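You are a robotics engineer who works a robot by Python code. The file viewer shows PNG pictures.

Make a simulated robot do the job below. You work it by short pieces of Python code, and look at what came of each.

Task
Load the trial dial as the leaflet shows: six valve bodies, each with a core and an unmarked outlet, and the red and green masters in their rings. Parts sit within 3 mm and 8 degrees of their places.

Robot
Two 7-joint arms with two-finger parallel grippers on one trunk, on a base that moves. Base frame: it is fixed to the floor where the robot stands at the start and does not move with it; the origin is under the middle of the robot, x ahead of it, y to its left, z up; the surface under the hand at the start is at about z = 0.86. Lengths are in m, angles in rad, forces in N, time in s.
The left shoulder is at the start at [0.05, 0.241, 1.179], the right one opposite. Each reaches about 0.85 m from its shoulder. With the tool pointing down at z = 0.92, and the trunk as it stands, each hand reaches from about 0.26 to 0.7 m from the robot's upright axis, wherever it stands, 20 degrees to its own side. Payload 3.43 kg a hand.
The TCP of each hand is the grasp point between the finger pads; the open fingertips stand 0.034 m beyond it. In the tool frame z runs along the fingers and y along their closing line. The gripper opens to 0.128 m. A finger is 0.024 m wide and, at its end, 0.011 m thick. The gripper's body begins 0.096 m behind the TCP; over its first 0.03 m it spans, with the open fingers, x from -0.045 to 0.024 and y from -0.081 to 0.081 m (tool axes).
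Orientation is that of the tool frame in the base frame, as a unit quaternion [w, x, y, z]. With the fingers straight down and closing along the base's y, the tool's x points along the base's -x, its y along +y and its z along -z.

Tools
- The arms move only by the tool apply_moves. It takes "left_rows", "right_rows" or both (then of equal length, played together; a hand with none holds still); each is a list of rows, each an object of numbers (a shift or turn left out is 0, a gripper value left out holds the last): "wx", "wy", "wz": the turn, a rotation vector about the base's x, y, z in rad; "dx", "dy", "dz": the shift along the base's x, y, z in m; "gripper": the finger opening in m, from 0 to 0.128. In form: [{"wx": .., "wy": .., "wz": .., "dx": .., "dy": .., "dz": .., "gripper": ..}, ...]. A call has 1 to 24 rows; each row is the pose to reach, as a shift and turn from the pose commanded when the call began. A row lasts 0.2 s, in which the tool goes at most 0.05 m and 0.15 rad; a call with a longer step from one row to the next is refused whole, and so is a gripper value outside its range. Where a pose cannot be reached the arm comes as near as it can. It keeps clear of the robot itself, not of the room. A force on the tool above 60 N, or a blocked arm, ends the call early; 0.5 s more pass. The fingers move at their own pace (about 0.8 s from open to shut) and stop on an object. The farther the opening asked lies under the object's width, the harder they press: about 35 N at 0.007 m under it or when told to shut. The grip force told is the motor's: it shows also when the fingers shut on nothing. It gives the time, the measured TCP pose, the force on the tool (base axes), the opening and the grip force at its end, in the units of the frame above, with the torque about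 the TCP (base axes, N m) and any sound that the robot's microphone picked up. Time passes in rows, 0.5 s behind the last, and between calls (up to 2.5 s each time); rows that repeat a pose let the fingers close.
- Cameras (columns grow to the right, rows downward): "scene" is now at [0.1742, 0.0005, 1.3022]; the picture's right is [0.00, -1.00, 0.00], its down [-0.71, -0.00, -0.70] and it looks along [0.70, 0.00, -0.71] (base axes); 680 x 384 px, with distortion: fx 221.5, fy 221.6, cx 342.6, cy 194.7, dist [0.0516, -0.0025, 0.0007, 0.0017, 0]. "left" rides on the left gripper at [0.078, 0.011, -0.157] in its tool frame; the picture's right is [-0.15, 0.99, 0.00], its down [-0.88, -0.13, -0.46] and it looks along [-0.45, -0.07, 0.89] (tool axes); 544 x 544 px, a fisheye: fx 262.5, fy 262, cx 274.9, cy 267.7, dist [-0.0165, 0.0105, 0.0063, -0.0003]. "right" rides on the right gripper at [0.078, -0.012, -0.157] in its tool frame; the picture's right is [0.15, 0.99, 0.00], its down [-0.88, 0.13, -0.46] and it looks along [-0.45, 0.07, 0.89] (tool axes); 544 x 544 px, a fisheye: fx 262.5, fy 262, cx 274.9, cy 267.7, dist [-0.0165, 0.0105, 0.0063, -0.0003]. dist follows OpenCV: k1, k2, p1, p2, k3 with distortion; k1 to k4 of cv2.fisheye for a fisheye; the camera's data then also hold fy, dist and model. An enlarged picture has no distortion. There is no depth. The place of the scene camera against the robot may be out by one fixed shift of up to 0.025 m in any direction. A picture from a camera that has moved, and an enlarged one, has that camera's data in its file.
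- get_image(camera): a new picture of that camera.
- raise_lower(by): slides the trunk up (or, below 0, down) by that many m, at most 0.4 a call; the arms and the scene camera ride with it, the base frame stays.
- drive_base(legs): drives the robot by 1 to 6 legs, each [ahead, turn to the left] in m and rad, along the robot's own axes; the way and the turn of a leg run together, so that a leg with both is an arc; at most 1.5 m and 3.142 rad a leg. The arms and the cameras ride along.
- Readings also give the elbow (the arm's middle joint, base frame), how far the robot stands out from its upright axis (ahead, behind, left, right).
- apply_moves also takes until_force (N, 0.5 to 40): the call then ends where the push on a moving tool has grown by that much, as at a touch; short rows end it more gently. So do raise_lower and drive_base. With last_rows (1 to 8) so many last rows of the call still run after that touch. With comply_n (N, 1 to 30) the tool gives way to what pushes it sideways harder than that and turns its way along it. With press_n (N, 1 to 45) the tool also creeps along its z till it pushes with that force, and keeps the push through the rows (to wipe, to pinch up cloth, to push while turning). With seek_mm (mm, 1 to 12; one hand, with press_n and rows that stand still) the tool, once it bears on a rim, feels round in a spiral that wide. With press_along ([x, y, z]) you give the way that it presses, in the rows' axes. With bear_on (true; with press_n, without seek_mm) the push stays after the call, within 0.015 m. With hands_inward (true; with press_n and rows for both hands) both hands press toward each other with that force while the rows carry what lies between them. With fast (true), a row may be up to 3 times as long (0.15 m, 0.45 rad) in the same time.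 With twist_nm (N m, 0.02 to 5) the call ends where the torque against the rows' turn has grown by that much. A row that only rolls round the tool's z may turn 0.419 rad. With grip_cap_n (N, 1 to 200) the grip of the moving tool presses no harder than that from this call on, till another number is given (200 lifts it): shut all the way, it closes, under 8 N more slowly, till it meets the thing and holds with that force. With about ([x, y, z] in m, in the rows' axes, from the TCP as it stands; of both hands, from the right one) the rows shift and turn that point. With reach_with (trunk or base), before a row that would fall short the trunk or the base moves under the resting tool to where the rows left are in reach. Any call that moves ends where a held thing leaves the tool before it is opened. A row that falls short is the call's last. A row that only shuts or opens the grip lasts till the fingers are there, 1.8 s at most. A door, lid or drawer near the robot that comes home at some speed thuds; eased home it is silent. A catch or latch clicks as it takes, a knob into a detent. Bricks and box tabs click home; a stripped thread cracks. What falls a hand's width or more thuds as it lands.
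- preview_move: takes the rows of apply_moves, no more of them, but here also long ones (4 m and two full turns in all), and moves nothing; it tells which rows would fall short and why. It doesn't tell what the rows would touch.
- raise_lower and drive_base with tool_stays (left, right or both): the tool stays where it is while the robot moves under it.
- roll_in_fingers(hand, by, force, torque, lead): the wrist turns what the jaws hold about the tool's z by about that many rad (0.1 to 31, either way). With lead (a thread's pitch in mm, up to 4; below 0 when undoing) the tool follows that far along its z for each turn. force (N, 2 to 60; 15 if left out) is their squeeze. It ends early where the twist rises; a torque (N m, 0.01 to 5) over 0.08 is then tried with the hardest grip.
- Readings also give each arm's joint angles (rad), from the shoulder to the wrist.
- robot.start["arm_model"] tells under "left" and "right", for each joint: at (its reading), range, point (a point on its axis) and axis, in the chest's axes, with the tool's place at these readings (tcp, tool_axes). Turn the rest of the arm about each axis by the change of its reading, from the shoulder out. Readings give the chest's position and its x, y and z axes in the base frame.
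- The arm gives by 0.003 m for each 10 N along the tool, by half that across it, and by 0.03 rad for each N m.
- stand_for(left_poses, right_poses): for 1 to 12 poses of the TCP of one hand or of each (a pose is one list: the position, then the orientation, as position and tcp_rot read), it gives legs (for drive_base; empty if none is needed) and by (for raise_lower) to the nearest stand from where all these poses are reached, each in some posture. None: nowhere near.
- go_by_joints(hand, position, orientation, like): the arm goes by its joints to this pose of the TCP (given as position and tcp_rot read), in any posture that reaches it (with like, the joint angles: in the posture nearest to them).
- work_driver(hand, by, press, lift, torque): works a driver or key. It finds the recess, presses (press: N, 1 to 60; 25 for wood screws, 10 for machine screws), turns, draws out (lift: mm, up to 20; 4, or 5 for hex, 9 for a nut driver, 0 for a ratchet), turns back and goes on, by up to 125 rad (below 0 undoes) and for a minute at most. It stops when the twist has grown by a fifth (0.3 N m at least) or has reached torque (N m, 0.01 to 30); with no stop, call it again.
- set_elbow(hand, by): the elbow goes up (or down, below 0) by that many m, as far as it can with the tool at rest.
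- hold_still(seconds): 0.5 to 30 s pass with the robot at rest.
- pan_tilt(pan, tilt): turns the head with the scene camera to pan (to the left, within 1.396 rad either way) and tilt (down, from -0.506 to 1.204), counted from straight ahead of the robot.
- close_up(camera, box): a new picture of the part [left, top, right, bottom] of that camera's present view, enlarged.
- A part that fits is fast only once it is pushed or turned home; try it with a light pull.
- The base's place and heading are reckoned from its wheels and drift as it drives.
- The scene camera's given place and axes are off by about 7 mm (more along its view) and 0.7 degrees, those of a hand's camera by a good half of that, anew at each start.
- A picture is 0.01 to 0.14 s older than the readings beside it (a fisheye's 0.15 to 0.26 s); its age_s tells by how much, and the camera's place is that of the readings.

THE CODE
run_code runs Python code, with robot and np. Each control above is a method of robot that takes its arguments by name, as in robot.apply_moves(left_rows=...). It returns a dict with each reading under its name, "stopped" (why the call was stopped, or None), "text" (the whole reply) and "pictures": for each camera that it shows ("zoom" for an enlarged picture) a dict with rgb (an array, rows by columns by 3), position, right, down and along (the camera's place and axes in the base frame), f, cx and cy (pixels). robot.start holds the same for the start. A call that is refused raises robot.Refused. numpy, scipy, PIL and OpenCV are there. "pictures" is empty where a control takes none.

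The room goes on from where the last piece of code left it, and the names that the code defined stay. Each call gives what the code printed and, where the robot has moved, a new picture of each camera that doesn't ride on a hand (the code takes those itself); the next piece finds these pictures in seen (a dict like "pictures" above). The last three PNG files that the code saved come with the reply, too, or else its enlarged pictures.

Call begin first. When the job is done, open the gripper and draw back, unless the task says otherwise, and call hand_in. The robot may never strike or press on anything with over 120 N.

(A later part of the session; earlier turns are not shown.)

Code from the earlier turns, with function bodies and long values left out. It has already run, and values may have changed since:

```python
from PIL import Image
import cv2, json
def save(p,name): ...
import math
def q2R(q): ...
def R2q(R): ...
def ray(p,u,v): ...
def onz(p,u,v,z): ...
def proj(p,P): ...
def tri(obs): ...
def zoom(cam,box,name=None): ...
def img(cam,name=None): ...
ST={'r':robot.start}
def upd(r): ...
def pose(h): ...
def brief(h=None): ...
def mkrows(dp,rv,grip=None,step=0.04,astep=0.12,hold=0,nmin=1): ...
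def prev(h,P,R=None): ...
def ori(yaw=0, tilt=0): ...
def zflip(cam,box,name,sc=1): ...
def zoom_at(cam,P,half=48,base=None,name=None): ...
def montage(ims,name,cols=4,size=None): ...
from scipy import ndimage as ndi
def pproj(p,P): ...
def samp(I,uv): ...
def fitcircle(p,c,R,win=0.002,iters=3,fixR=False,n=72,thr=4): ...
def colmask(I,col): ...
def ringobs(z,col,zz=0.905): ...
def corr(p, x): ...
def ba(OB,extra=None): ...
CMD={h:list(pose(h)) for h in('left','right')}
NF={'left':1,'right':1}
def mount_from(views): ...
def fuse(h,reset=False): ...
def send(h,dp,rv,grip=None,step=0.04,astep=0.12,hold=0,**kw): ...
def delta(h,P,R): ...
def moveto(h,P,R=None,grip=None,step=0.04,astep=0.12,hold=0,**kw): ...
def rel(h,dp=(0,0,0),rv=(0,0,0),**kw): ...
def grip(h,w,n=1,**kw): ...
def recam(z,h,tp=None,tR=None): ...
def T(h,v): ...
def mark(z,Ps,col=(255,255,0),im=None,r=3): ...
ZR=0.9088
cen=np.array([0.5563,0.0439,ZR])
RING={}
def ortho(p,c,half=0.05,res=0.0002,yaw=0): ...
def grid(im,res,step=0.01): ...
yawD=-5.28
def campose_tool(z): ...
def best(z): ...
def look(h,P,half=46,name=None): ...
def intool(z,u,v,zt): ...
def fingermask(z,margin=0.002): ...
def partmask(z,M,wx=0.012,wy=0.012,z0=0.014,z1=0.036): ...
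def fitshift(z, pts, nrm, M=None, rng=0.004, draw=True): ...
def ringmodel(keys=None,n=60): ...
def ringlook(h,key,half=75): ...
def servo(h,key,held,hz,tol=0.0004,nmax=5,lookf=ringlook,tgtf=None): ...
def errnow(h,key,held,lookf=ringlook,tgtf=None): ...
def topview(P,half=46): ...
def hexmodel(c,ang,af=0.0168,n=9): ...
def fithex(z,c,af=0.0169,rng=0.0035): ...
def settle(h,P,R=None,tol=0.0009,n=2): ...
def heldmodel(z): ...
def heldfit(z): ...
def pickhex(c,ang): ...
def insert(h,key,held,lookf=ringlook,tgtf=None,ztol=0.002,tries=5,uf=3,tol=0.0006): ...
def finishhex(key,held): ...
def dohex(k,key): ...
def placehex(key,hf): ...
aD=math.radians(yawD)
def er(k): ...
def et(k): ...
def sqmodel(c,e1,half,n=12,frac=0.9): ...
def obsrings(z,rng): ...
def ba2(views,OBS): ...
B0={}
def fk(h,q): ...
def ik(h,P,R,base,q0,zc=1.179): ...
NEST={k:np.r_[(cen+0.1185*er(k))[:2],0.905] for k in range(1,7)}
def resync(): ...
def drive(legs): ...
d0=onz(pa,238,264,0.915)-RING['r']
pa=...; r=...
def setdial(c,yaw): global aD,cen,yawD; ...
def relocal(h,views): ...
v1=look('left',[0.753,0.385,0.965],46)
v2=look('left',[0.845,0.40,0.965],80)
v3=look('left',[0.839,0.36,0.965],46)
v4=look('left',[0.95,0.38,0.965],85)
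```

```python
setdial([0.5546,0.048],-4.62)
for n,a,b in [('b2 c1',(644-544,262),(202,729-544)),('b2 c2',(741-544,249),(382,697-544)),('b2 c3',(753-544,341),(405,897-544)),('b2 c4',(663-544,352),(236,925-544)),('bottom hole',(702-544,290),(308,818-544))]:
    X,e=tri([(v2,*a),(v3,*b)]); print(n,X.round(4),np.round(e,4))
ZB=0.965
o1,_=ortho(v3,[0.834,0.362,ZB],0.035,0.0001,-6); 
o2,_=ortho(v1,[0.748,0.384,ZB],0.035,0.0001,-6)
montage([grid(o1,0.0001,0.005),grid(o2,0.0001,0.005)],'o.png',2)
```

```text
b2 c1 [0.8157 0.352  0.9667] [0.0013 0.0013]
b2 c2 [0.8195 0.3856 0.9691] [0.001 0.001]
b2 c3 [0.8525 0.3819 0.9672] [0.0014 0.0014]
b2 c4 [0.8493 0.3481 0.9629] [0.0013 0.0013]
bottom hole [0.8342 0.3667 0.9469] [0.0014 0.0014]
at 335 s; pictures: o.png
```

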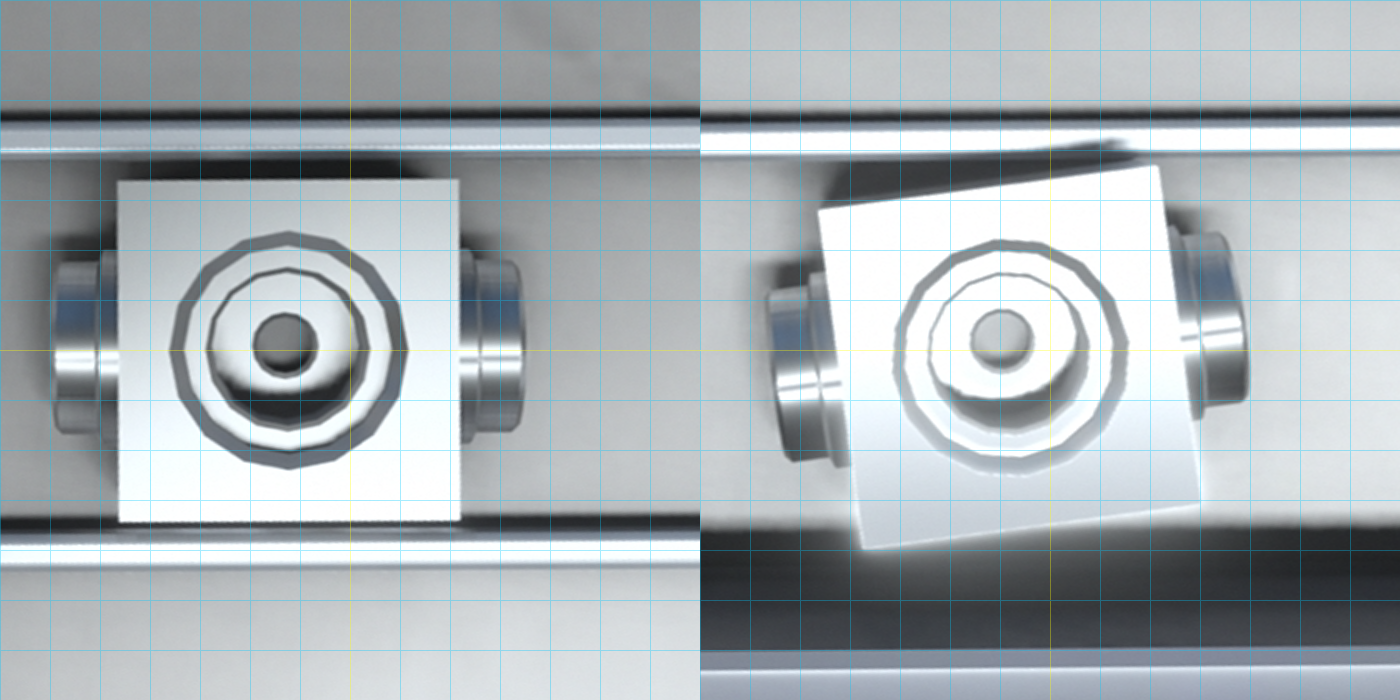

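```python
ZB=0.9655
def circ(c,R,n=24,a0=0,a1=2*np.pi):
    a=np.linspace(a0,a1,n,endpoint=False); D=np.stack([np.cos(a),np.sin(a),0*a],1); return c+R*D,D
def cat(*ms): return np.concatenate([m[0] for m in ms]),np.concatenate([m[1] for m in ms])
def bodymodel(c,ang):
    a=math.radians(ang); return cat(sqmodel(c,np.array([math.cos(a),math.sin(a),0]),0.017,14),circ(c,0.0118,28))
def fitbody(z,c,a0=-6,rng=0.008,span=12,M=None):
    c=np.array(c,float); res=[]
    for ang in np.arange(a0-span,a0+span+.1,3):
        d,sc_,n,im=fitshift(z,*bodymodel(c,ang),M,rng); res.append((sc_,ang,d))
    sc_,a1,d=max(res,key=lambda t:t[0]); res=[]
    for ang in np.arange(a1-2,a1+2.1,0.5):
        d2,sc_,n,im=fitshift(z,*bodymodel(c+d,ang),M,0.001); res.append((sc_,ang,c+d+d2,im))
    return max(res,key=lambda t:t[0])
BD={}; ims=[]
for k,z,uv in [('b1',v1,(285,286)),('b2',v3,(307,270)),('b3',v2,(940-544,264)),('b5',v4,(970-544,733-544)),('b6',v4,(689-544,894-544))]:
    sc_,ang,c,im=fitbody(z,onz(z,*uv,ZB),rng=0.003); BD[k]=(c,ang); print(k,c.round(4),ang,round(sc_,2)); ims.append(im)
BD['b4']=(BD['b3'][0]+B0['b4']-B0['b3'],-6); print(BD['b4'])
print('table far edge',onz(v4,0,1058-544,0.86),onz(v4,543,997-544,0.86))
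c,ang=BD['b2']
moveto('left',[0.85,0.37,1.07],ori(-6,0))
print(prev('left',[c[0],c[1],1.03],ori(ang-90,0)))
moveto('left',[c[0],c[1],1.07],ori(ang-90,0),grip=0.06)
moveto('left',[c[0],c[1],1.025],hold=1); brief('left')
z=look('left',c,55); sc_,ang,c,im=fitbody(z,c,ang,0.005,6,fingermask(z)); print(c,ang,sc_,z['tp'])
montage(ims+[im],'m.png',3,400)
```

```text
b1 [0.7477 0.3879 0.9655] 2.5 0.81
b2 [0.8346 0.368  0.9655] -5.5 0.93
b3 [0.8415 0.4502 0.9655] -5.5 0.49
b5 [0.9296 0.4464 0.9655] -5.5 0.51
b6 [0.9652 0.3362 0.9655] -6.5 0.56
(array([0.84898457, 0.53086435, 0.96581645]), -6)
table far edge [1.10463298 0.20673909 0.86      ] [1.1412951  0.53063106 0.86      ]
every row is in reach
left [0.8334 0.3674 1.0269] rv [  0.3  -0.4 -95.6] F [0.0, 0.2, 0.3] T [0.01, -0.02, 0.02] gap 0.0598 gf 0.0 j [ 1.84  1.71 -1.58  1.58  1.53 -1.83 -0.93] stop None
[0.83319959 0.36554915 0.9655    ] -5.5 0.9207521080970764 [0.83376803 0.36784628 1.02671525]
at 340 s; pictures: scene, m.png
```

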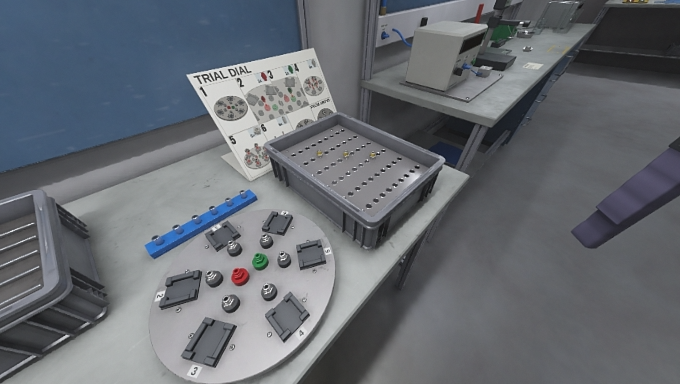

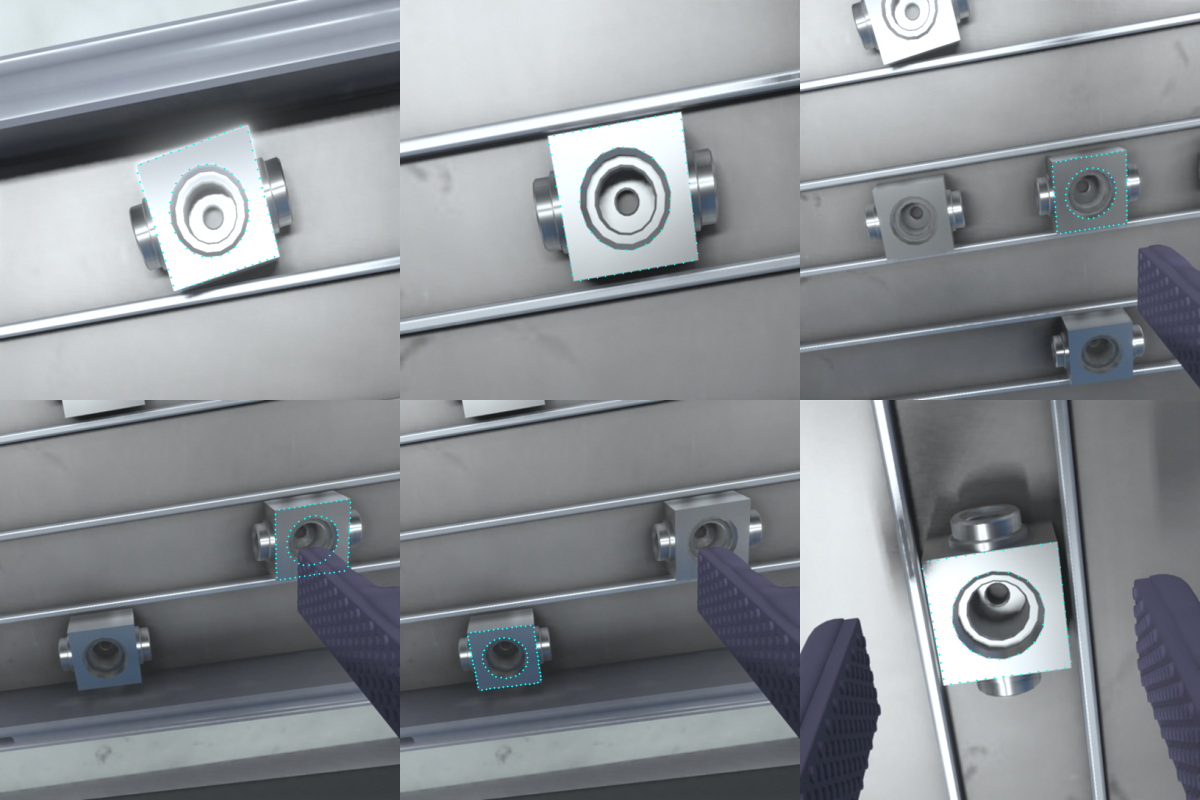

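```python
h='left'
rel(h,np.r_[(c-z['tp'])[:2],0],hold=1)
r=rel(h,[0,0,0.985-CMD[h][0][2]],step=0.005,until_force=4); brief(h)
r=rel(h,[0,0,-0.016],step=0.001,until_force=2.5); brief(h); zfloor=pose(h)[0][2]-0.034; print('floor',zfloor)
za=look(h,c,55); f=fitbody(za,c,ang,0.004,3,fingermask(za)); print(f[:3],za['tp'])
if r['stopped']:
    e=f[2]-za['tp']
    rel(h,[0,0,0.005]); rel(h,[e[0],e[1],0.006],hold=1); brief(h)
    zb=look(h,c,55); f2=fitbody(zb,c,ang,0.004,3,fingermask(zb)); print(f2[:3],zb['tp'])
    montage([f[3],f2[3]],'m.png',2)
```

```text
left [0.8334 0.3647 0.9836] rv [  0.3  -0.4 -95.6] F [-0.4, 0.9, 0.5] T [-0.01, 0.01, 0.01] gap 0.0598 gf 0.0 j [ 1.77  1.73 -1.65  1.6   1.54 -1.69 -0.92] stop None
STOP stopped in row 12 (left hand): the force on the tool changed by as much as was asked; the commanded pose now lies on the row's line, as far along as the tool got
left [0.8339 0.3666 0.9753] rv [  0.3  -0.4 -95.6] F [0.6, -0.6, 0.5] T [-0.01, 0.0, 0.01] gap 0.0594 gf 0.1 j [ 1.76  1.73 -1.66  1.6   1.54 -1.66 -0.92] stop stopped in row 12 (left hand): the force on the tool changed by as much as was asked; the commanded pose now lies on the row's line, as far along as the tool got
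floor 0.9412999999999999
(0.9218824505805969, np.float64(-5.5), array([0.83429959, 0.36764915, 0.9655    ])) [0.83421888 0.3663154  0.97539982]
left [0.8344 0.3652 0.9877] rv [  0.1  -0.5 -95.7] F [-0.8, -0.9, -0.3] T [0.01, 0.0, 0.0] gap 0.0598 gf 0.0 j [ 1.76  1.73 -1.63  1.6   1.54 -1.7  -0.92] stop None
(0.918331503868103, np.float64(-5.5), array([0.83339959, 0.36624915, 0.9655    ])) [0.83399306 0.36599565 0.98717235]
at 347 s; pictures: scene, m.png
```

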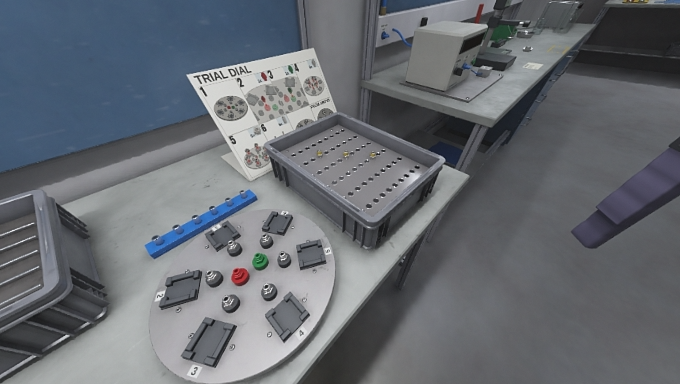

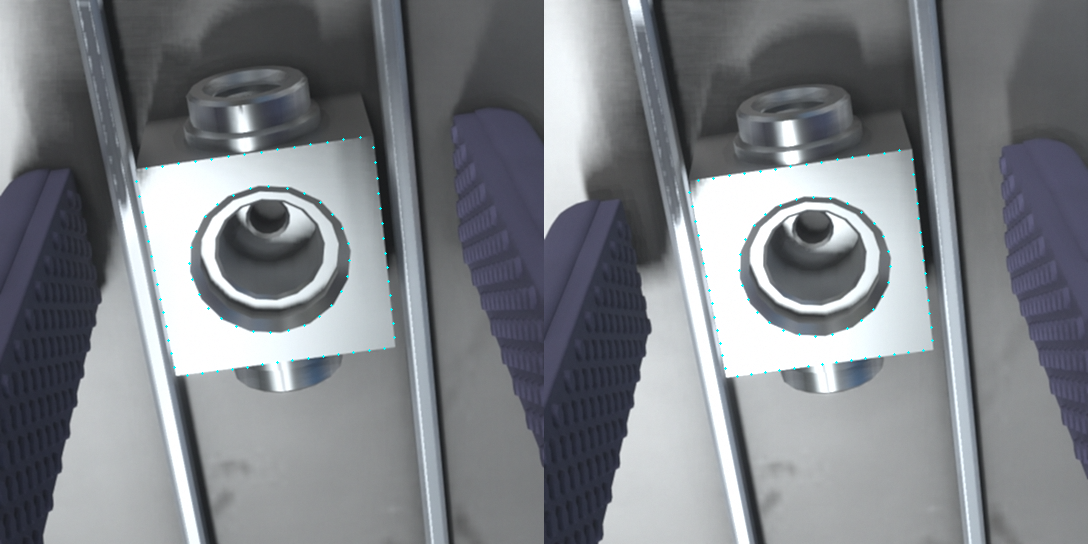

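```python
def heldbody(h,ztop,zfix=None):
    z=look(h,T(h,[0,0,ztop]),55); M=fingermask(z,0.001)
    res=[]
    for ang in np.arange(-4,4.1,1):
        P,N=bodymodel(np.array([0,0,ztop]),ang); P=z['tp']+z['tR'].apply(P); N=z['tR'].apply(N)
        d,sc_,n,im=fitshift(z,P,N,M,0.004); res.append((sc_,ang,z['tR'].inv().apply(d),im))
    sc_,ang,d,im=max(res,key=lambda t:t[0]); print('  heldbody',(d*1000).round(1),ang,round(sc_,2),'gap',z['gap'])
    return np.array([d[0],d[1],ztop+0.024]),ang,sc_,im
ztop=zb['tp'][2]-ZB
grip(h,0.0,grip_cap_n=25); grip(h,0.0,2); brief(h)
hb0=heldbody(h,ztop)
r=rel(h,[0,0,0.02],step=0.004,until_force=10); brief(h)
moveto(h,[CMD[h][0][0],CMD[h][0][1],1.06],hold=1)
hb=heldbody(h,ztop); held=hb[0]
ZF=0.897
def nestmodel(k,campos):
    P=[];N=[]; c=NEST[k]; e1,e2=er(k),et(k); H=0.0266
    def seg(nn,off,tt,t0,t1,n,zz):
        for s_ in np.linspace(t0,t1,n):
            p=c+nn*off+tt*s_; p[2]=zz; P.append(p);N.append(nn)
    for nn,tt,side in((e1,e2,0),(-e1,e2,0),(e2,e1,1),(-e2,e1,1)):
        near=(campos-(c+nn*H))@nn>0
        if near: seg(nn,0.0272,tt,-0.025,0.025,22,0.8942)
        elif side: seg(nn,H,tt,-0.025,0.025,22,0.905)
        else:
            seg(nn,H,tt,-0.025,-0.013,6,0.905); seg(nn,H,tt,0.013,0.025,6,0.905)
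    return np.array(P),np.array(N)
def nestlook(h,k,half=100):
    z=look(h,NEST[k],half); M=partmask(z,fingermask(z),0.027,0.027,0.016,0.048)
    m=cat(ringmodel(None,40),*[nestmodel(j,z['position']) for j in NEST])
    d,sc_,n,im=fitshift(z,*m,M); return z,d,sc_,n,im
def nesttgt(k): return np.array([NEST[k][0],NEST[k][1],ZF])
R=ori(yawD,0); tgt=nesttgt(1)-R.apply(held)
print(prev(h,[tgt[0],tgt[1],1.06],R))
moveto(h,[tgt[0],tgt[1],1.06],R); moveto(h,tgt+[0,0,0.045],R); moveto(h,tgt+[0,0,0.014],R,step=0.01,hold=1); brief(h)
e,im=errnow(h,1,held,nestlook,nesttgt)
hb2=heldbody(h,ztop)
montage([hb0[3],hb[3],im,hb2[3]],'m.png',2)
```

```text
left [0.8344 0.3648 0.9876] rv [  0.1   0.1 -95.6] F [0.6, 0.4, -0.1] T [-0.02, -0.01, -0.01] gap 0.0336 gf 21.5 j [ 1.76  1.72 -1.63  1.6   1.54 -1.7  -0.92] stop None
  heldbody [0.9 0.3 0. ] 0.0 0.89 gap 0.0336
left [0.8343 0.3659 1.0087] rv [  0.1   0.1 -95.6] F [0.4, -0.3, -2.1] T [-0.02, 0.0, 0.0] gap 0.0336 gf 20.7 j [ 1.78  1.71 -1.58  1.58  1.54 -1.77 -0.93] stop None
  heldbody [0.9 0.2 0. ] 0.0 0.89 gap 0.0336
every row is in reach
left [0.6744 0.0386 0.9555] rv [-0.1  0.  -4.8] F [0.6, 0.3, -2.5] T [0.01, -0.04, 0.02] gap 0.0336 gf 21.0 j [ 1.66  0.95 -1.68  1.78  1.61 -1.52  1.61] stop None
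  err [ -0.93   0.98 -12.88] d [-0.4  1.5  0. ] 0.79 153
  heldbody [ 0.8  0.3 -0. ] 0.0 0.78 gap 0.0336
at 359 s; pictures: scene, m.png
```

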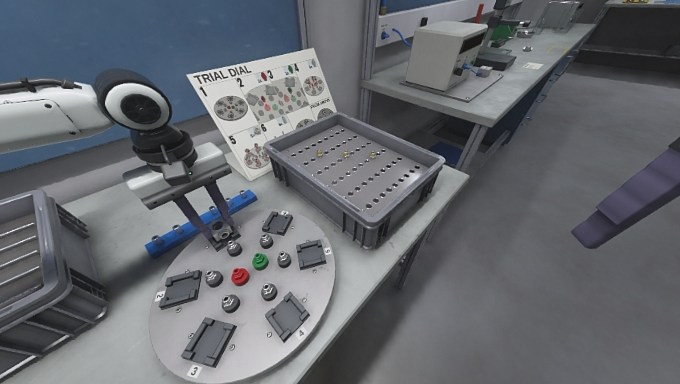

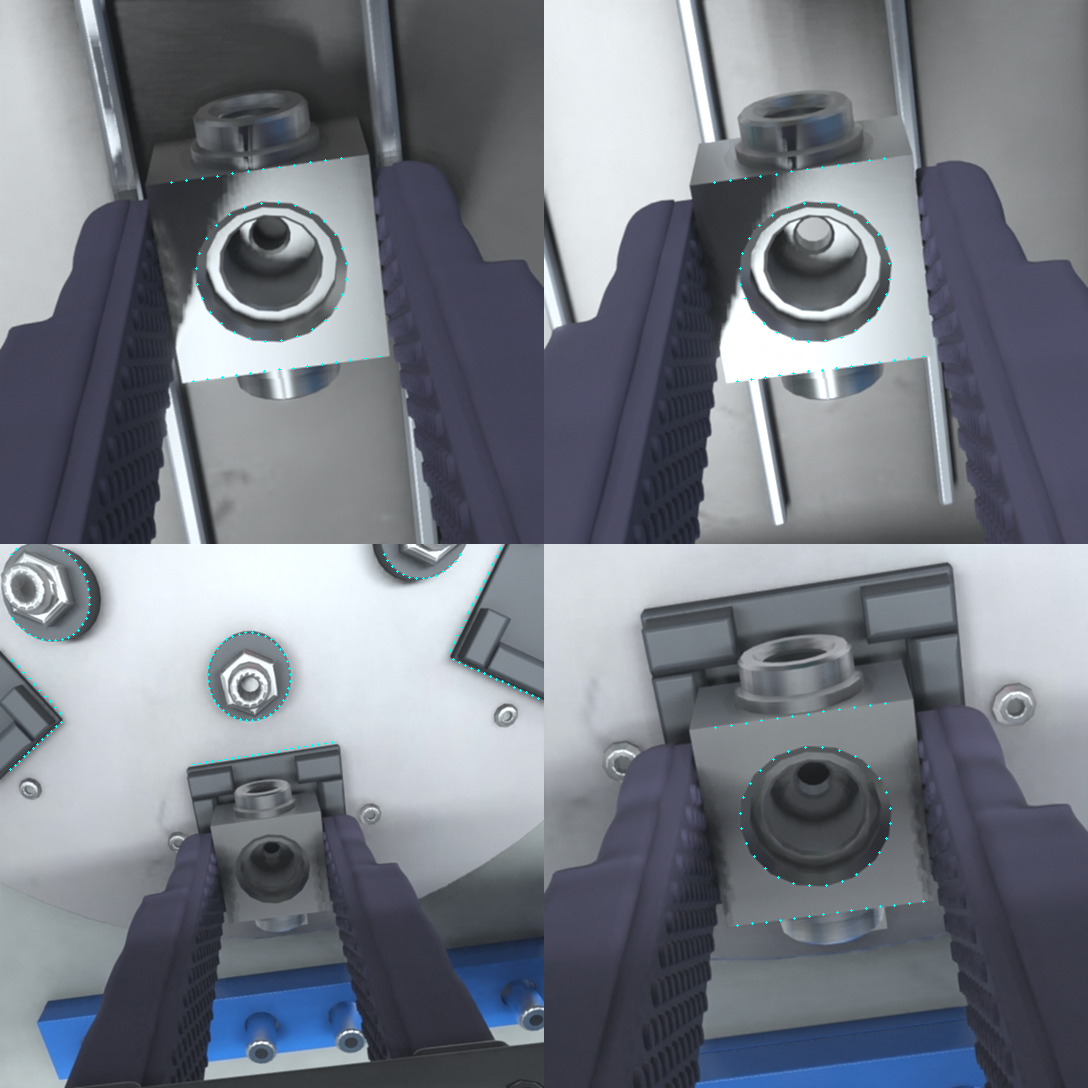

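```python
ok,ims=insert(h,1,held,nestlook,nesttgt,ztol=0.0025,uf=3.5); print(ok)
z=look(h,T(h,[0,0,0.03]),55)
sc=img('scene'); u,v=proj(sc,NEST[1])[0]; z4=zoom('scene',[u-50,v-30,u+50,v+30])
montage(ims[-1:]+[z,z4],'m.png',2)
```

```text
err [ -0.93   0.98 -12.88] d [-0.4  1.5  0. ] 0.79 153
  err [ -0.59   1.1  -14.01] d [-1.6  1.8  0. ] 0.76 157
  err [  0.46   1.28 -12.83] d [-0.3  3.3  0. ] 0.79 153
  err [  0.72  -0.6  -12.39] d [0.5 3.3 0. ] 0.79 153
  err [  0.18  -2.02 -14.49] d [-0.   0.7  0. ] 0.75 161
STOP stopped in row 8 (left hand): the force on the tool changed by as much as was asked; the commanded pose now lies on the row's line, as far along as the tool got
left [0.6741 0.0414 0.9522] rv [-0.1  0.  -4.7] F [0.1, -0.6, -3.2] T [-0.02, 0.04, 0.01] gap 0.0336 gf 21.5 j [ 1.65  0.96 -1.68  1.79  1.6  -1.52  1.61] stop stopped in row 8 (left hand): the force on the tool changed by as much as was asked; the commanded pose now lies on the row's line, as far along as the tool got
  err [-0.79 -1.34 -9.23] d [-0.5  1.9  0. ] 0.77 146
  err [ -0.71  -1.74 -10.43] d [-0.9 -0.   0. ] 0.74 145
  err [  0.34   1.48 -10.18] d [-0.1  2.3  0. ] 0.8 145
  err [  0.29   1.18 -10.44] d [-0.8  2.8  0. ] 0.76 150
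  err [  0.17   0.05 -10.38] d [-0.2  2.   0. ] 0.8 149
STOP stopped in row 5 (left hand): the force on the tool changed by as much as was asked; the commanded pose now lies on the row's line, as far along as the tool got
left [0.6734 0.0407 0.9517] rv [-0.1  0.  -4.8] F [-0.4, -0.1, -2.2] T [-0.02, 0.0, -0.05] gap 0.0336 gf 21.4 j [ 1.64  0.96 -1.68  1.79  1.6  -1.52  1.62] stop stopped in row 5 (left hand): the force on the tool changed by as much as was asked; the commanded pose now lies on the row's line, as far along as the tool got
  err [-0.31 -0.88 -8.97] d [-0.3  1.6  0. ] 0.78 144
  err [  0.22  -0.9  -10.46] d [-0.2  0.5  0. ] 0.72 147
  err [  0.56  -0.4  -11.1 ] d [0.1 0.2 0. ] 0.74 148
  err [ -0.18   0.56 -11.11] d [-0.6  1.1  0. ] 0.77 148
STOP stopped in row 4 (left hand): the force on the tool changed by as much as was asked; the commanded pose now lies on the row's line, as far along as the tool got
left [0.674  0.0375 0.9523] rv [-0.1  0.  -4.8] F [0.3, 0.3, -2.5] T [0.03, -0.02, -0.02] gap 0.0336 gf 21.3 j [ 1.64  0.95 -1.67  1.78  1.6  -1.52  1.61] stop stopped in row 4 (left hand): the force on the tool changed by as much as was asked; the commanded pose now lies on the row's line, as far along as the tool got
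  err [ -0.73   1.29 -10.11] d [0.5 1.1 0. ] 0.75 145
  err [ -0.19   0.61 -10.6 ] d [-1.2  2.2  0. ] 0.71 148
  err [ -0.07   0.18 -10.78] d [-0.8  2.3  0. ] 0.79 146
STOP stopped in row 12 (left hand): the force on the tool changed by as much as was asked; the commanded pose now lies on the row's line, as far along as the tool got
left [0.6736 0.0396 0.9441] rv [-0.1  0.  -4.7] F [0.5, 0.1, -2.1] T [0.03, 0.02, 0.01] gap 0.0336 gf 21.0 j [ 1.63  0.96 -1.67  1.79  1.59 -1.5   1.62] stop stopped in row 12 (left hand): the force on the tool changed by as much as was asked; the commanded pose now lies on the row's line, as far along as the tool got
  err [ 0.56 -0.67 -1.64] d [-0.6  1.4  0. ] 0.8 131
True
at 373 s; pictures: scene, m.png
```

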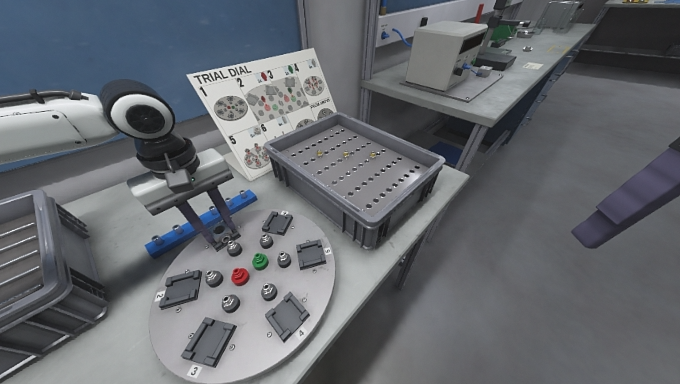

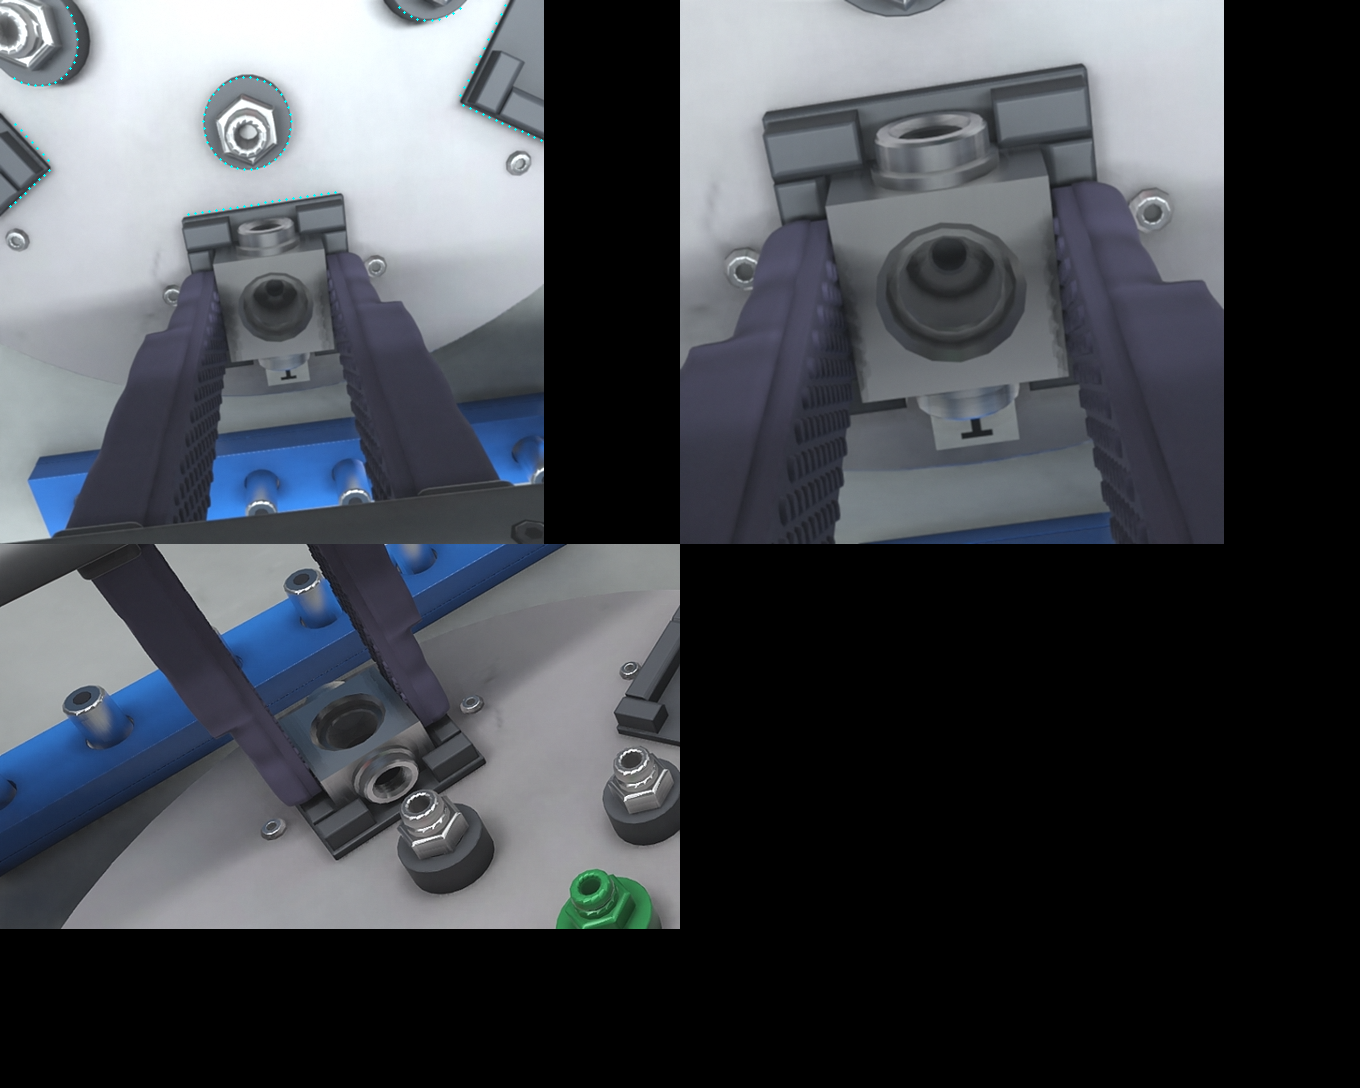

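```python
ZF=0.898
def releasebody(k,w):
    grip(h,w); grip(h,w)
    rel(h,[0,0,0.04],step=0.01)
    z=look(h,NEST[k],55); zz=dict(z)
    a=(math.degrees(math.atan2(er(k)[1],er(k)[0]))+45)%90-45
    f=fitbody(z,np.r_[NEST[k][:2],ZF+0.024],a,0.004,3,fingermask(z)); print('  placed',((f[2]-NEST[k])[:2]*1000).round(1),round(f[1]-a,1),round(f[0],2))
    return f[3]
imr=releasebody(1,0.044)
def pickbody(key,boss=False):
    c,ang=BD[key]; yaw=ang if boss else ang-90; w=0.066 if boss else 0.06
    cur=CMD[h][0]
    if cur[2]<1.05: moveto(h,[cur[0],cur[1],1.065])
    tx=prev(h,[c[0],c[1],1.065],ori(yaw,0))
    if 'every row' not in tx: print(tx)
    moveto(h,[c[0],c[1],1.065],ori(yaw,0),grip=w)
    moveto(h,[c[0],c[1],1.025],hold=1); brief(h)
    z=look(h,c,60); sc_,ang,c,im=fitbody(z,c,ang,0.006,6,fingermask(z)); print('  body',c.round(4),ang,round(sc_,2))
    if sc_<0.55: montage([im],'p.png',1); return None
    yaw=ang if boss else ang-90
    dR=(ori(yaw,0)*z['tR'].inv()).as_rotvec()
    rel(h,np.r_[(c-z['tp'])[:2],0],dR,hold=1)
    r=rel(h,[0,0,0.984-CMD[h][0][2]],step=0.005,until_force=4)
    if r['stopped']: brief(h); montage([im,look(h,c,60)],'p.png',2); return None
    r=rel(h,[0,0,-0.016],step=0.001,until_force=2.5); zfloor=pose(h)[0][2]-0.034; print('  floor',zfloor)
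    za=look(h,c,55); f=fitbody(za,c,ang,0.004,3,fingermask(za))
    if not r['stopped'] or abs(zfloor-0.9415)>0.003: montage([im,f[3]],'p.png',2); return None
    e=f[2]-za['tp']; up=0.0105 if boss else 0.011
    rel(h,[0,0,0.005]); rel(h,[e[0]*0.7,e[1]*0.7,up-0.005],hold=1)
    zb=look(h,c,55); ztop=zb['tp'][2]-ZB; print('  ztop',round(ztop,4))
    grip(h,0.0,grip_cap_n=28); grip(h,0.0,2); brief(h)
    g=ST['r']['left_finger_gap']
    if not (0.045<g<0.052 if boss else 0.031<g<0.0345): montage([im,look(h,c,55)],'p.png',2); return None
    hb0=heldbody(h,ztop)
    r=rel(h,[0,0,0.02],step=0.004,until_force=10)
    if r['stopped']: brief(h); return None
    moveto(h,[CMD[h][0][0],CMD[h][0][1],1.06],hold=1)
    hb=heldbody(h,ztop); montage([im,hb0[3],hb[3]],'p.png',3,440)
    return hb
hb=pickbody('b3'); Image.fromarray(imr).save('z1.png')
```

```text
placed [0.  2.5] -0.5 0.69
left [0.8423 0.4508 1.0256] rv [ -0.1   0.1 -95.4] F [0.1, -0.6, 0.1] T [-0.02, -0.03, -0.01] gap 0.06 gf 0.1 j [ 1.75  1.81 -1.45  1.46  1.49 -1.86 -1.16] stop None
  body [0.842  0.4508 0.9655] -5.5 0.9
STOP stopped in row 10 (left hand): the force on the tool changed by as much as was asked; the commanded pose now lies on the row's line, as far along as the tool got
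  floor 0.9426
  ztop 0.0227
left [0.841  0.4513 0.9881] rv [  0.    0.1 -95.4] F [0.4, -0.4, 0.3] T [0.04, -0.01, -0.01] gap 0.0339 gf 28.1 j [ 1.7   1.85 -1.53  1.49  1.52 -1.73 -1.16] stop None
  heldbody [-0.2  0.2 -0. ] 0.0 0.87 gap 0.0339
  heldbody [-0.2  0.2  0. ] 0.0 0.87 gap 0.0339
at 392 s; pictures: scene, p.png, z1.png
```

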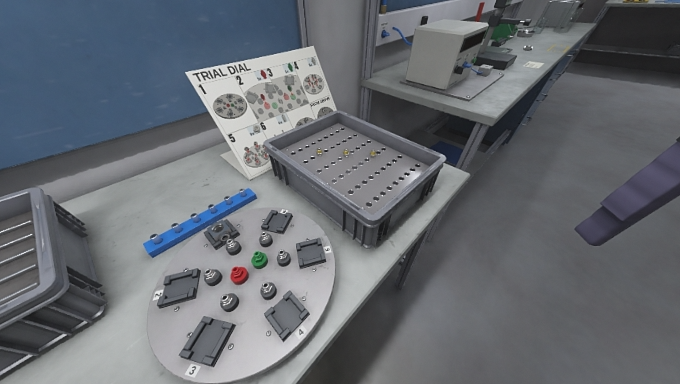

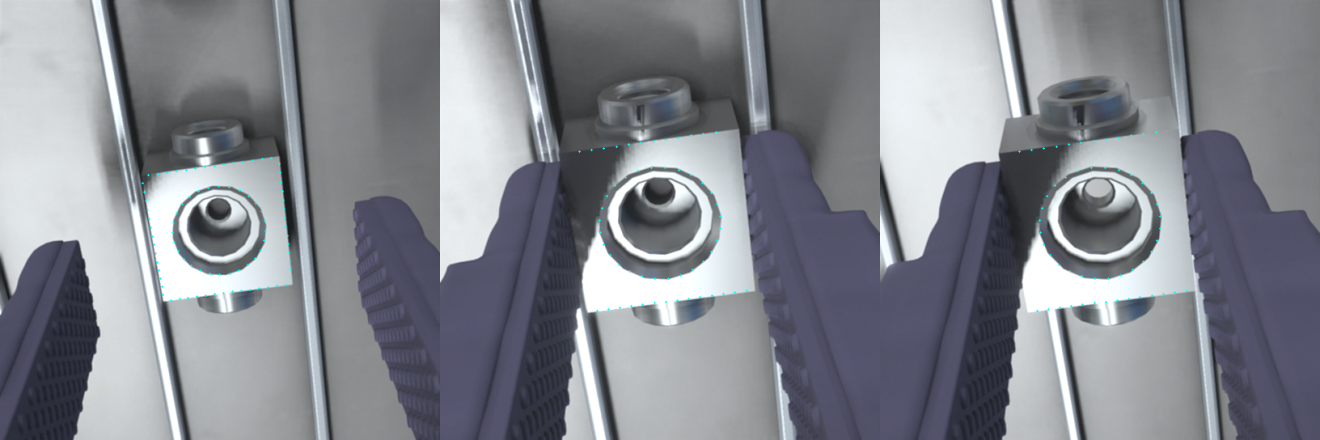

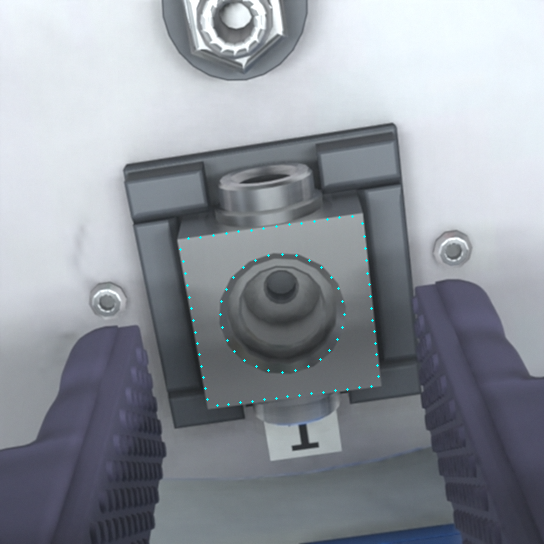

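```python
def insert(h,key,held,lookf=ringlook,tgtf=None,ztol=0.002,tries=6,uf=3,tol=0.0005,gain=0.7,free=0.008,nserv=6):
    ims=[]
    for i in range(tries):
        e,im=errnow(h,key,held,lookf,tgtf)
        for j in range(nserv):
            if np.linalg.norm(e[:2])<tol or -e[2]<free: break
            g=1.0 if np.linalg.norm(e[:2])>0.002 else gain
            rel(h,[e[0]*g,e[1]*g,0],hold=1); e,im=errnow(h,key,held,lookf,tgtf)
        r=rel(h,[0,0,max(e[2]-0.006,-0.024)],step=0.001,until_force=uf); print('  F',r[h+'_contact_force'])
        e,im=errnow(h,key,held,lookf,tgtf); ims.append(im)
        if r['stopped'] and abs(e[2])<ztol: return True,ims
        if r['stopped']: rel(h,[e[0]*gain,e[1]*gain,0.002],hold=1)
    return False,ims
def placebody(k,hb,yaw,boss=False):
    held=hb[0]; R=ori(yaw+hb[1],0); tgt=nesttgt(k)-R.apply(held)
    tx=prev(h,[tgt[0],tgt[1],1.06],R)
    if 'every row' not in tx: print(tx); return False
    moveto(h,[tgt[0],tgt[1],1.06],R)
    tx=prev(h,tgt,R)
    if 'every row' not in tx: print(tx); return False
    moveto(h,tgt+[0,0,0.045],R); moveto(h,tgt+[0,0,0.018],R,step=0.01)
    z,d,sc_,n,im=nestlook(h,k); e=nesttgt(k)+d-(z['tp']+z['tR'].apply(held)); dR=(R*z['tR'].inv()).as_rotvec()
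    rel(h,[e[0],e[1],e[2]+0.011],dR,step=0.002,until_force=4); brief(h)
    hb2=heldbody(h,held[2]-0.024)
    if np.linalg.norm(hb2[0]-held)>0.001 or hb2[2]<0.55: montage([im,hb2[3]],'m.png',2); return False
    ok,ims=insert(h,k,held,nestlook,nesttgt,ztol=0.0028,uf=4)
    if ok: ims.append(releasebody(k,0.055 if boss else 0.044))
    montage(ims[-2:],'m.png',2); return ok
print(placebody(6,hb,yawD-60))
```

```text
left [ 0.6062 -0.0587  0.9561] rv [  0.   -0.1 -64.7] F [-0.3, 0.3, -2.4] T [0.02, 0.01, -0.02] gap 0.0339 gf 28.0 j [ 1.57  0.61 -1.54  1.62  1.57 -1.6   0.74] stop None
  heldbody [-0.2  0.2  0. ] 0.0 0.7 gap 0.0339
  err [ -0.11   1.19 -12.02] d [1.1 1.9 0. ] 0.77 164
  err [  0.02  -0.06 -11.68] d [-0.7  2.1  0. ] 0.74 171
STOP stopped in row 16 (left hand): the force on the tool changed by as much as was asked; the commanded pose now lies on the row's line, as far along as the tool got
  F [0.8, 0.2, -0.1]
  err [ 0.41 -0.12  0.12] d [0.1 1.7 0. ] 0.72 115
  placed [0.3 0.6] -0.5 0.58
True
at 405 s; pictures: scene, m.png
```

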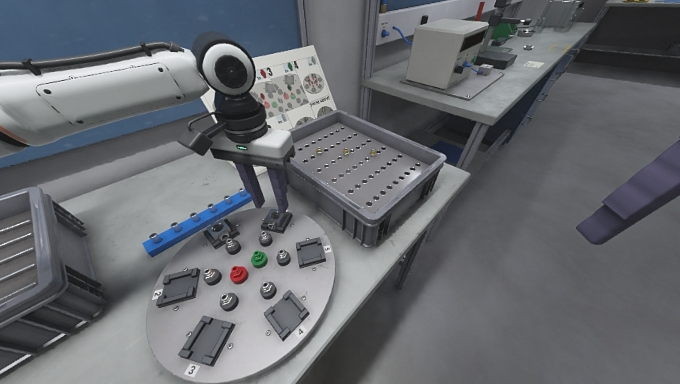

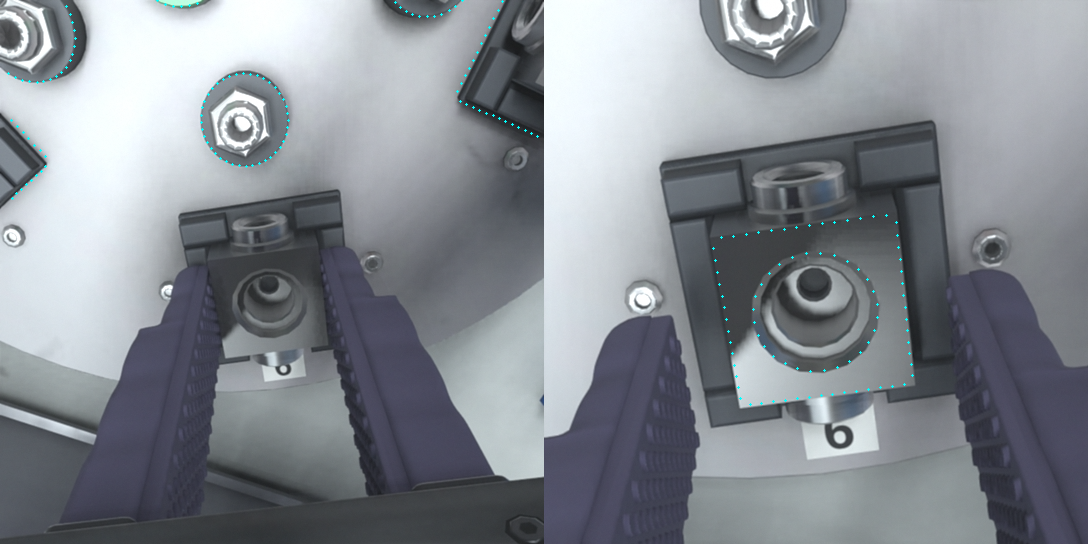

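```python
hb=pickbody('b5')
if hb and hb[2]>0.55: print(placebody(4,hb,yawD))
```

```text
left [0.9299 0.4472 1.0246] rv [  0.1   0.3 -95.3] F [0.9, -0.1, 0.4] T [0.02, 0.01, 0.02] gap 0.0599 gf 0.1 j [ 1.53  1.51 -1.23  0.92  1.38 -1.81 -1.4 ] stop None
  body [0.9285 0.4465 0.9655] -6.0 0.85
STOP stopped in row 10 (left hand): the force on the tool changed by as much as was asked; the commanded pose now lies on the row's line, as far along as the tool got
  floor 0.9416
  ztop 0.0208
left [0.929  0.4453 0.9863] rv [  0.1  -0.3 -96.3] F [0.6, 0.1, 0.7] T [0.02, 0.03, 0.03] gap 0.0342 gf 27.7 j [ 1.42  1.54 -1.27  0.97  1.48 -1.68 -1.4 ] stop None
  heldbody [-0.5  0.3  0. ] 0.0 0.88 gap 0.0342
  heldbody [-0.5  0.3  0. ] 1.0 0.85 gap 0.0342
  resync left [ 1.7 -0.8  4.6] [0.  0.3 0.1]
  resync left [ 0.5  0.7 -4.4] [-0.3  0.  -0. ]
left [0.4375 0.0581 0.9542] rv [ 0.2 -0.3 -3.7] F [-0.1, 0.6, -2.5] T [0.03, -0.01, 0.01] gap 0.0342 gf 28.2 j [ 1.51  0.62 -1.52  2.32  1.54 -1.62  2.51] stop None
  heldbody [-0.7  0.2  0. ] 0.0 0.64 gap 0.0342
  err [  0.53  -1.02 -10.75] d [ 1.5 -0.2  0. ] 0.54 102
  err [  0.51  -0.85 -10.49] d [ 2.3 -1.   0. ] 0.52 106
  err [  0.15   1.29 -11.48] d [ 1.8 -0.2  0. ] 0.5 103
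  err [ -0.21   0.89 -11.58] d [ 1.5 -0.5  0. ] 0.54 105
  err [  0.34   0.05 -10.62] d [2.2 0.4 0. ] 0.51 106
STOP stopped in row 6 (left hand): the force on the tool changed by as much as was asked; the commanded pose now lies on the row's line, as far along as the tool got
  F [-0.9, -0.2, -0.5]
  err [ 0.67 -1.16 -8.93] d [ 0.7 -0.2  0. ] 0.49 104
  err [-0.84 -0.79 -9.67] d [ 1.4 -1.1  0. ] 0.51 107
  err [-0.87  0.12 -9.28] d [ 0.4 -0.7  0. ] 0.54 105
  err [ -0.29   0.64 -10.04] d [0.8 1.  0. ] 0.51 107
  err [ 0.73  0.62 -9.27] d [0.6 1.  0. ] 0.54 105
  err [ 1.11 -0.31 -9.33] d [1.  0.2 0. ] 0.52 105
  err [-0.02 -1.13 -8.78] d [ 1.8 -0.2  0. ] 0.56 103
  err [-0.43 -0.39 -9.56] d [ 1.  -1.2  0. ] 0.5 104
STOP stopped in row 3 (left hand): the force on the tool changed by as much as was asked; the commanded pose now lies on the row's line, as far along as the tool got
  F [-1.1, 0.7, -1.3]
  err [-0.17  0.49 -9.28] d [ 1.2 -0.   0. ] 0.5 105
  err [ -0.12   0.33 -10.18] d [ 0.9 -0.7  0. ] 0.5 104
STOP stopped in row 6 (left hand): the force on the tool changed by as much as was asked; the commanded pose now lies on the row's line, as far along as the tool got
  F [0.0, -0.6, -1.4]
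  err [ 0.27  0.3  -8.4 ] d [ 1.  -0.2  0. ] 0.51 104
  err [ 0.57  0.03 -9.72] d [1.7 0.3 0. ] 0.48 105
  err [ -0.42  -0.28 -10.07] d [ 0.7 -0.1  0. ] 0.52 105
  err [ -0.57  -0.35 -10.07] d [ 0.6 -0.2  0. ] 0.53 105
  err [-0.7  -0.22 -9.79] d [ 1.1 -0.7  0. ] 0.52 106
  err [ -1.27   0.46 -10.42] d [ 0.4 -0.5  0. ] 0.55 105
  err [ -0.71   1.2  -10.24] d [0.3 0.4 0. ] 0.55 107
  err [  0.41  -0.26 -10.62] d [ 0.7 -0.2  0. ] 0.48 107
STOP stopped in row 11 (left hand): the force on the tool changed by as much as was asked; the commanded pose now lies on the row's line, as far along as the tool got
  F [-0.3, 0.3, -2.1]
  err [ 0.92 -0.31 -1.12] d [0.8 0.5 0. ] 0.51 92
  placed [0.4 0.3] 0.5 0.6
True
at 448 s; pictures: scene, p.png, m.png
```

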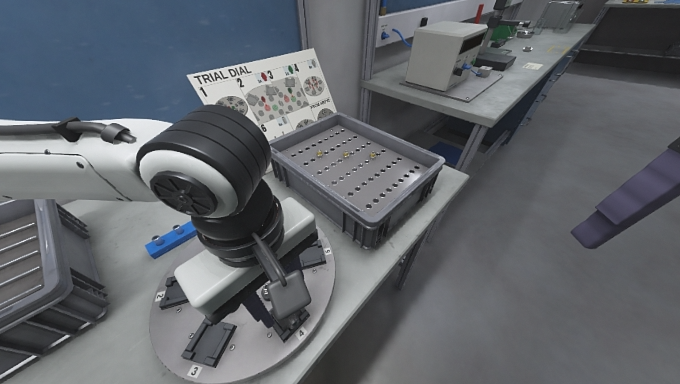

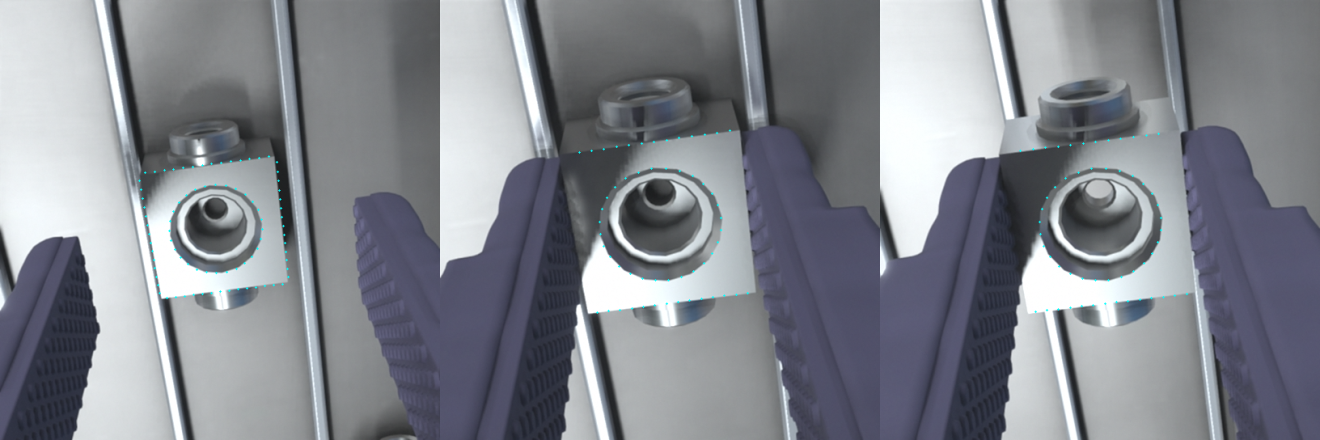

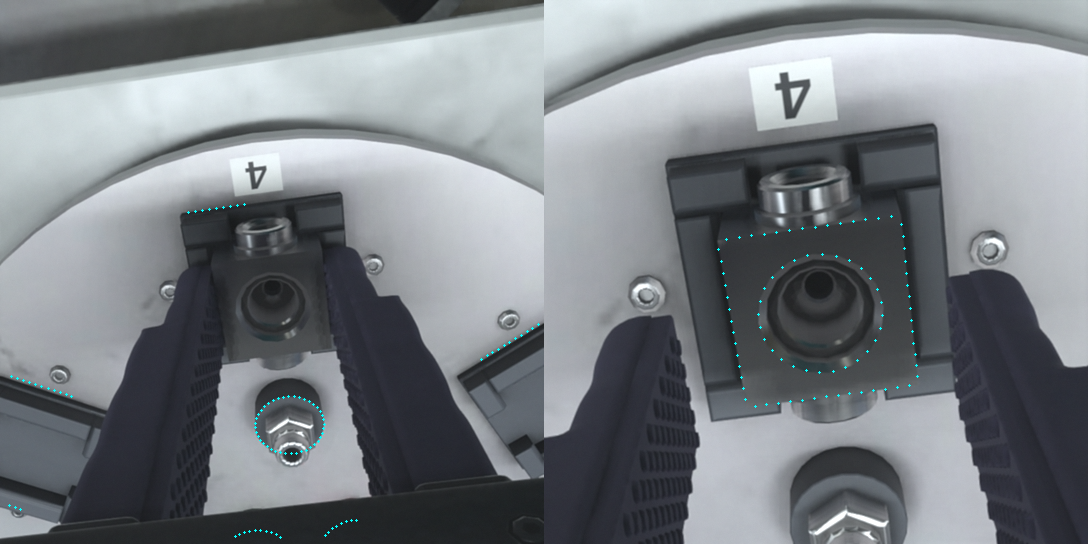

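```python
def bodymask(z,M):
    pts=[[x,y,zz] for x in(0.028,-0.06) for y in(-0.11,0.11) for zz in(-0.088,-0.1)]
    pts=[[0.016,-0.06,-0.085],[0.016,0.06,-0.085],[-0.03,0.06,-0.085],[-0.03,-0.06,-0.085],[0.028,-0.06,-0.098],[0.028,0.06,-0.098]]
    uv=pproj(z,z['tp']+z['tR'].apply(pts)); cv2.fillConvexPoly(M,cv2.convexHull(np.round(uv).astype(np.int32)),1); return M
BOSS=[False]
def nestlook(h,k,half=85):
    z=look(h,NEST[k],half); M=bodymask(z,fingermask(z))
    M=partmask(z,M,0.019,0.019,0.018,0.047)
    M=partmask(z,M,*((0.011,0.026) if BOSS[0] else (0.026,0.011)),0.022,0.043)
    ms=[ringmodel(None,40)]+[nestmodel(j,z['position']) for j in NEST]+[nestmodel(k,z['position'])]
    for j in NEST:
        for sg in(-1,1): ms.append(circ(np.r_[(NEST[j]+sg*0.0361*et(j))[:2],0.8948],0.0038,24 if j==k else 8))
    d,sc_,n,im=fitshift(z,*cat(*ms),M); return z,d,sc_,n,im
hb=pickbody('b6',True)
```

```text
left [0.9666 0.3355 1.0258] rv [ 0.1  0.2 -6.4] F [-0.3, 0.5, 0.3] T [0.0, 0.01, 0.0] gap 0.0659 gf 0.1 j [ 1.61  1.18 -1.28  0.67  1.32 -1.78  0.22] stop None
  body [0.9633 0.336  0.9655] -6.5 0.69
STOP stopped in row 10 (left hand): the force on the tool changed by as much as was asked; the commanded pose now lies on the row's line, as far along as the tool got
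  floor 0.9421999999999999
  ztop 0.0217
left [0.9625 0.3361 0.9865] rv [-0.1  0.  -6.4] F [1.1, -0.3, 0.5] T [-0.01, -0.01, -0.02] gap 0.0477 gf 27.6 j [ 1.48  1.24 -1.26  0.75  1.39 -1.7   0.26] stop None
  heldbody [-0.2  0.2 -0. ] 0.0 0.75 gap 0.0477
  heldbody [-0.2  0.2 -0. ] 0.0 0.74 gap 0.0477
at 465 s; pictures: scene, p.png
```

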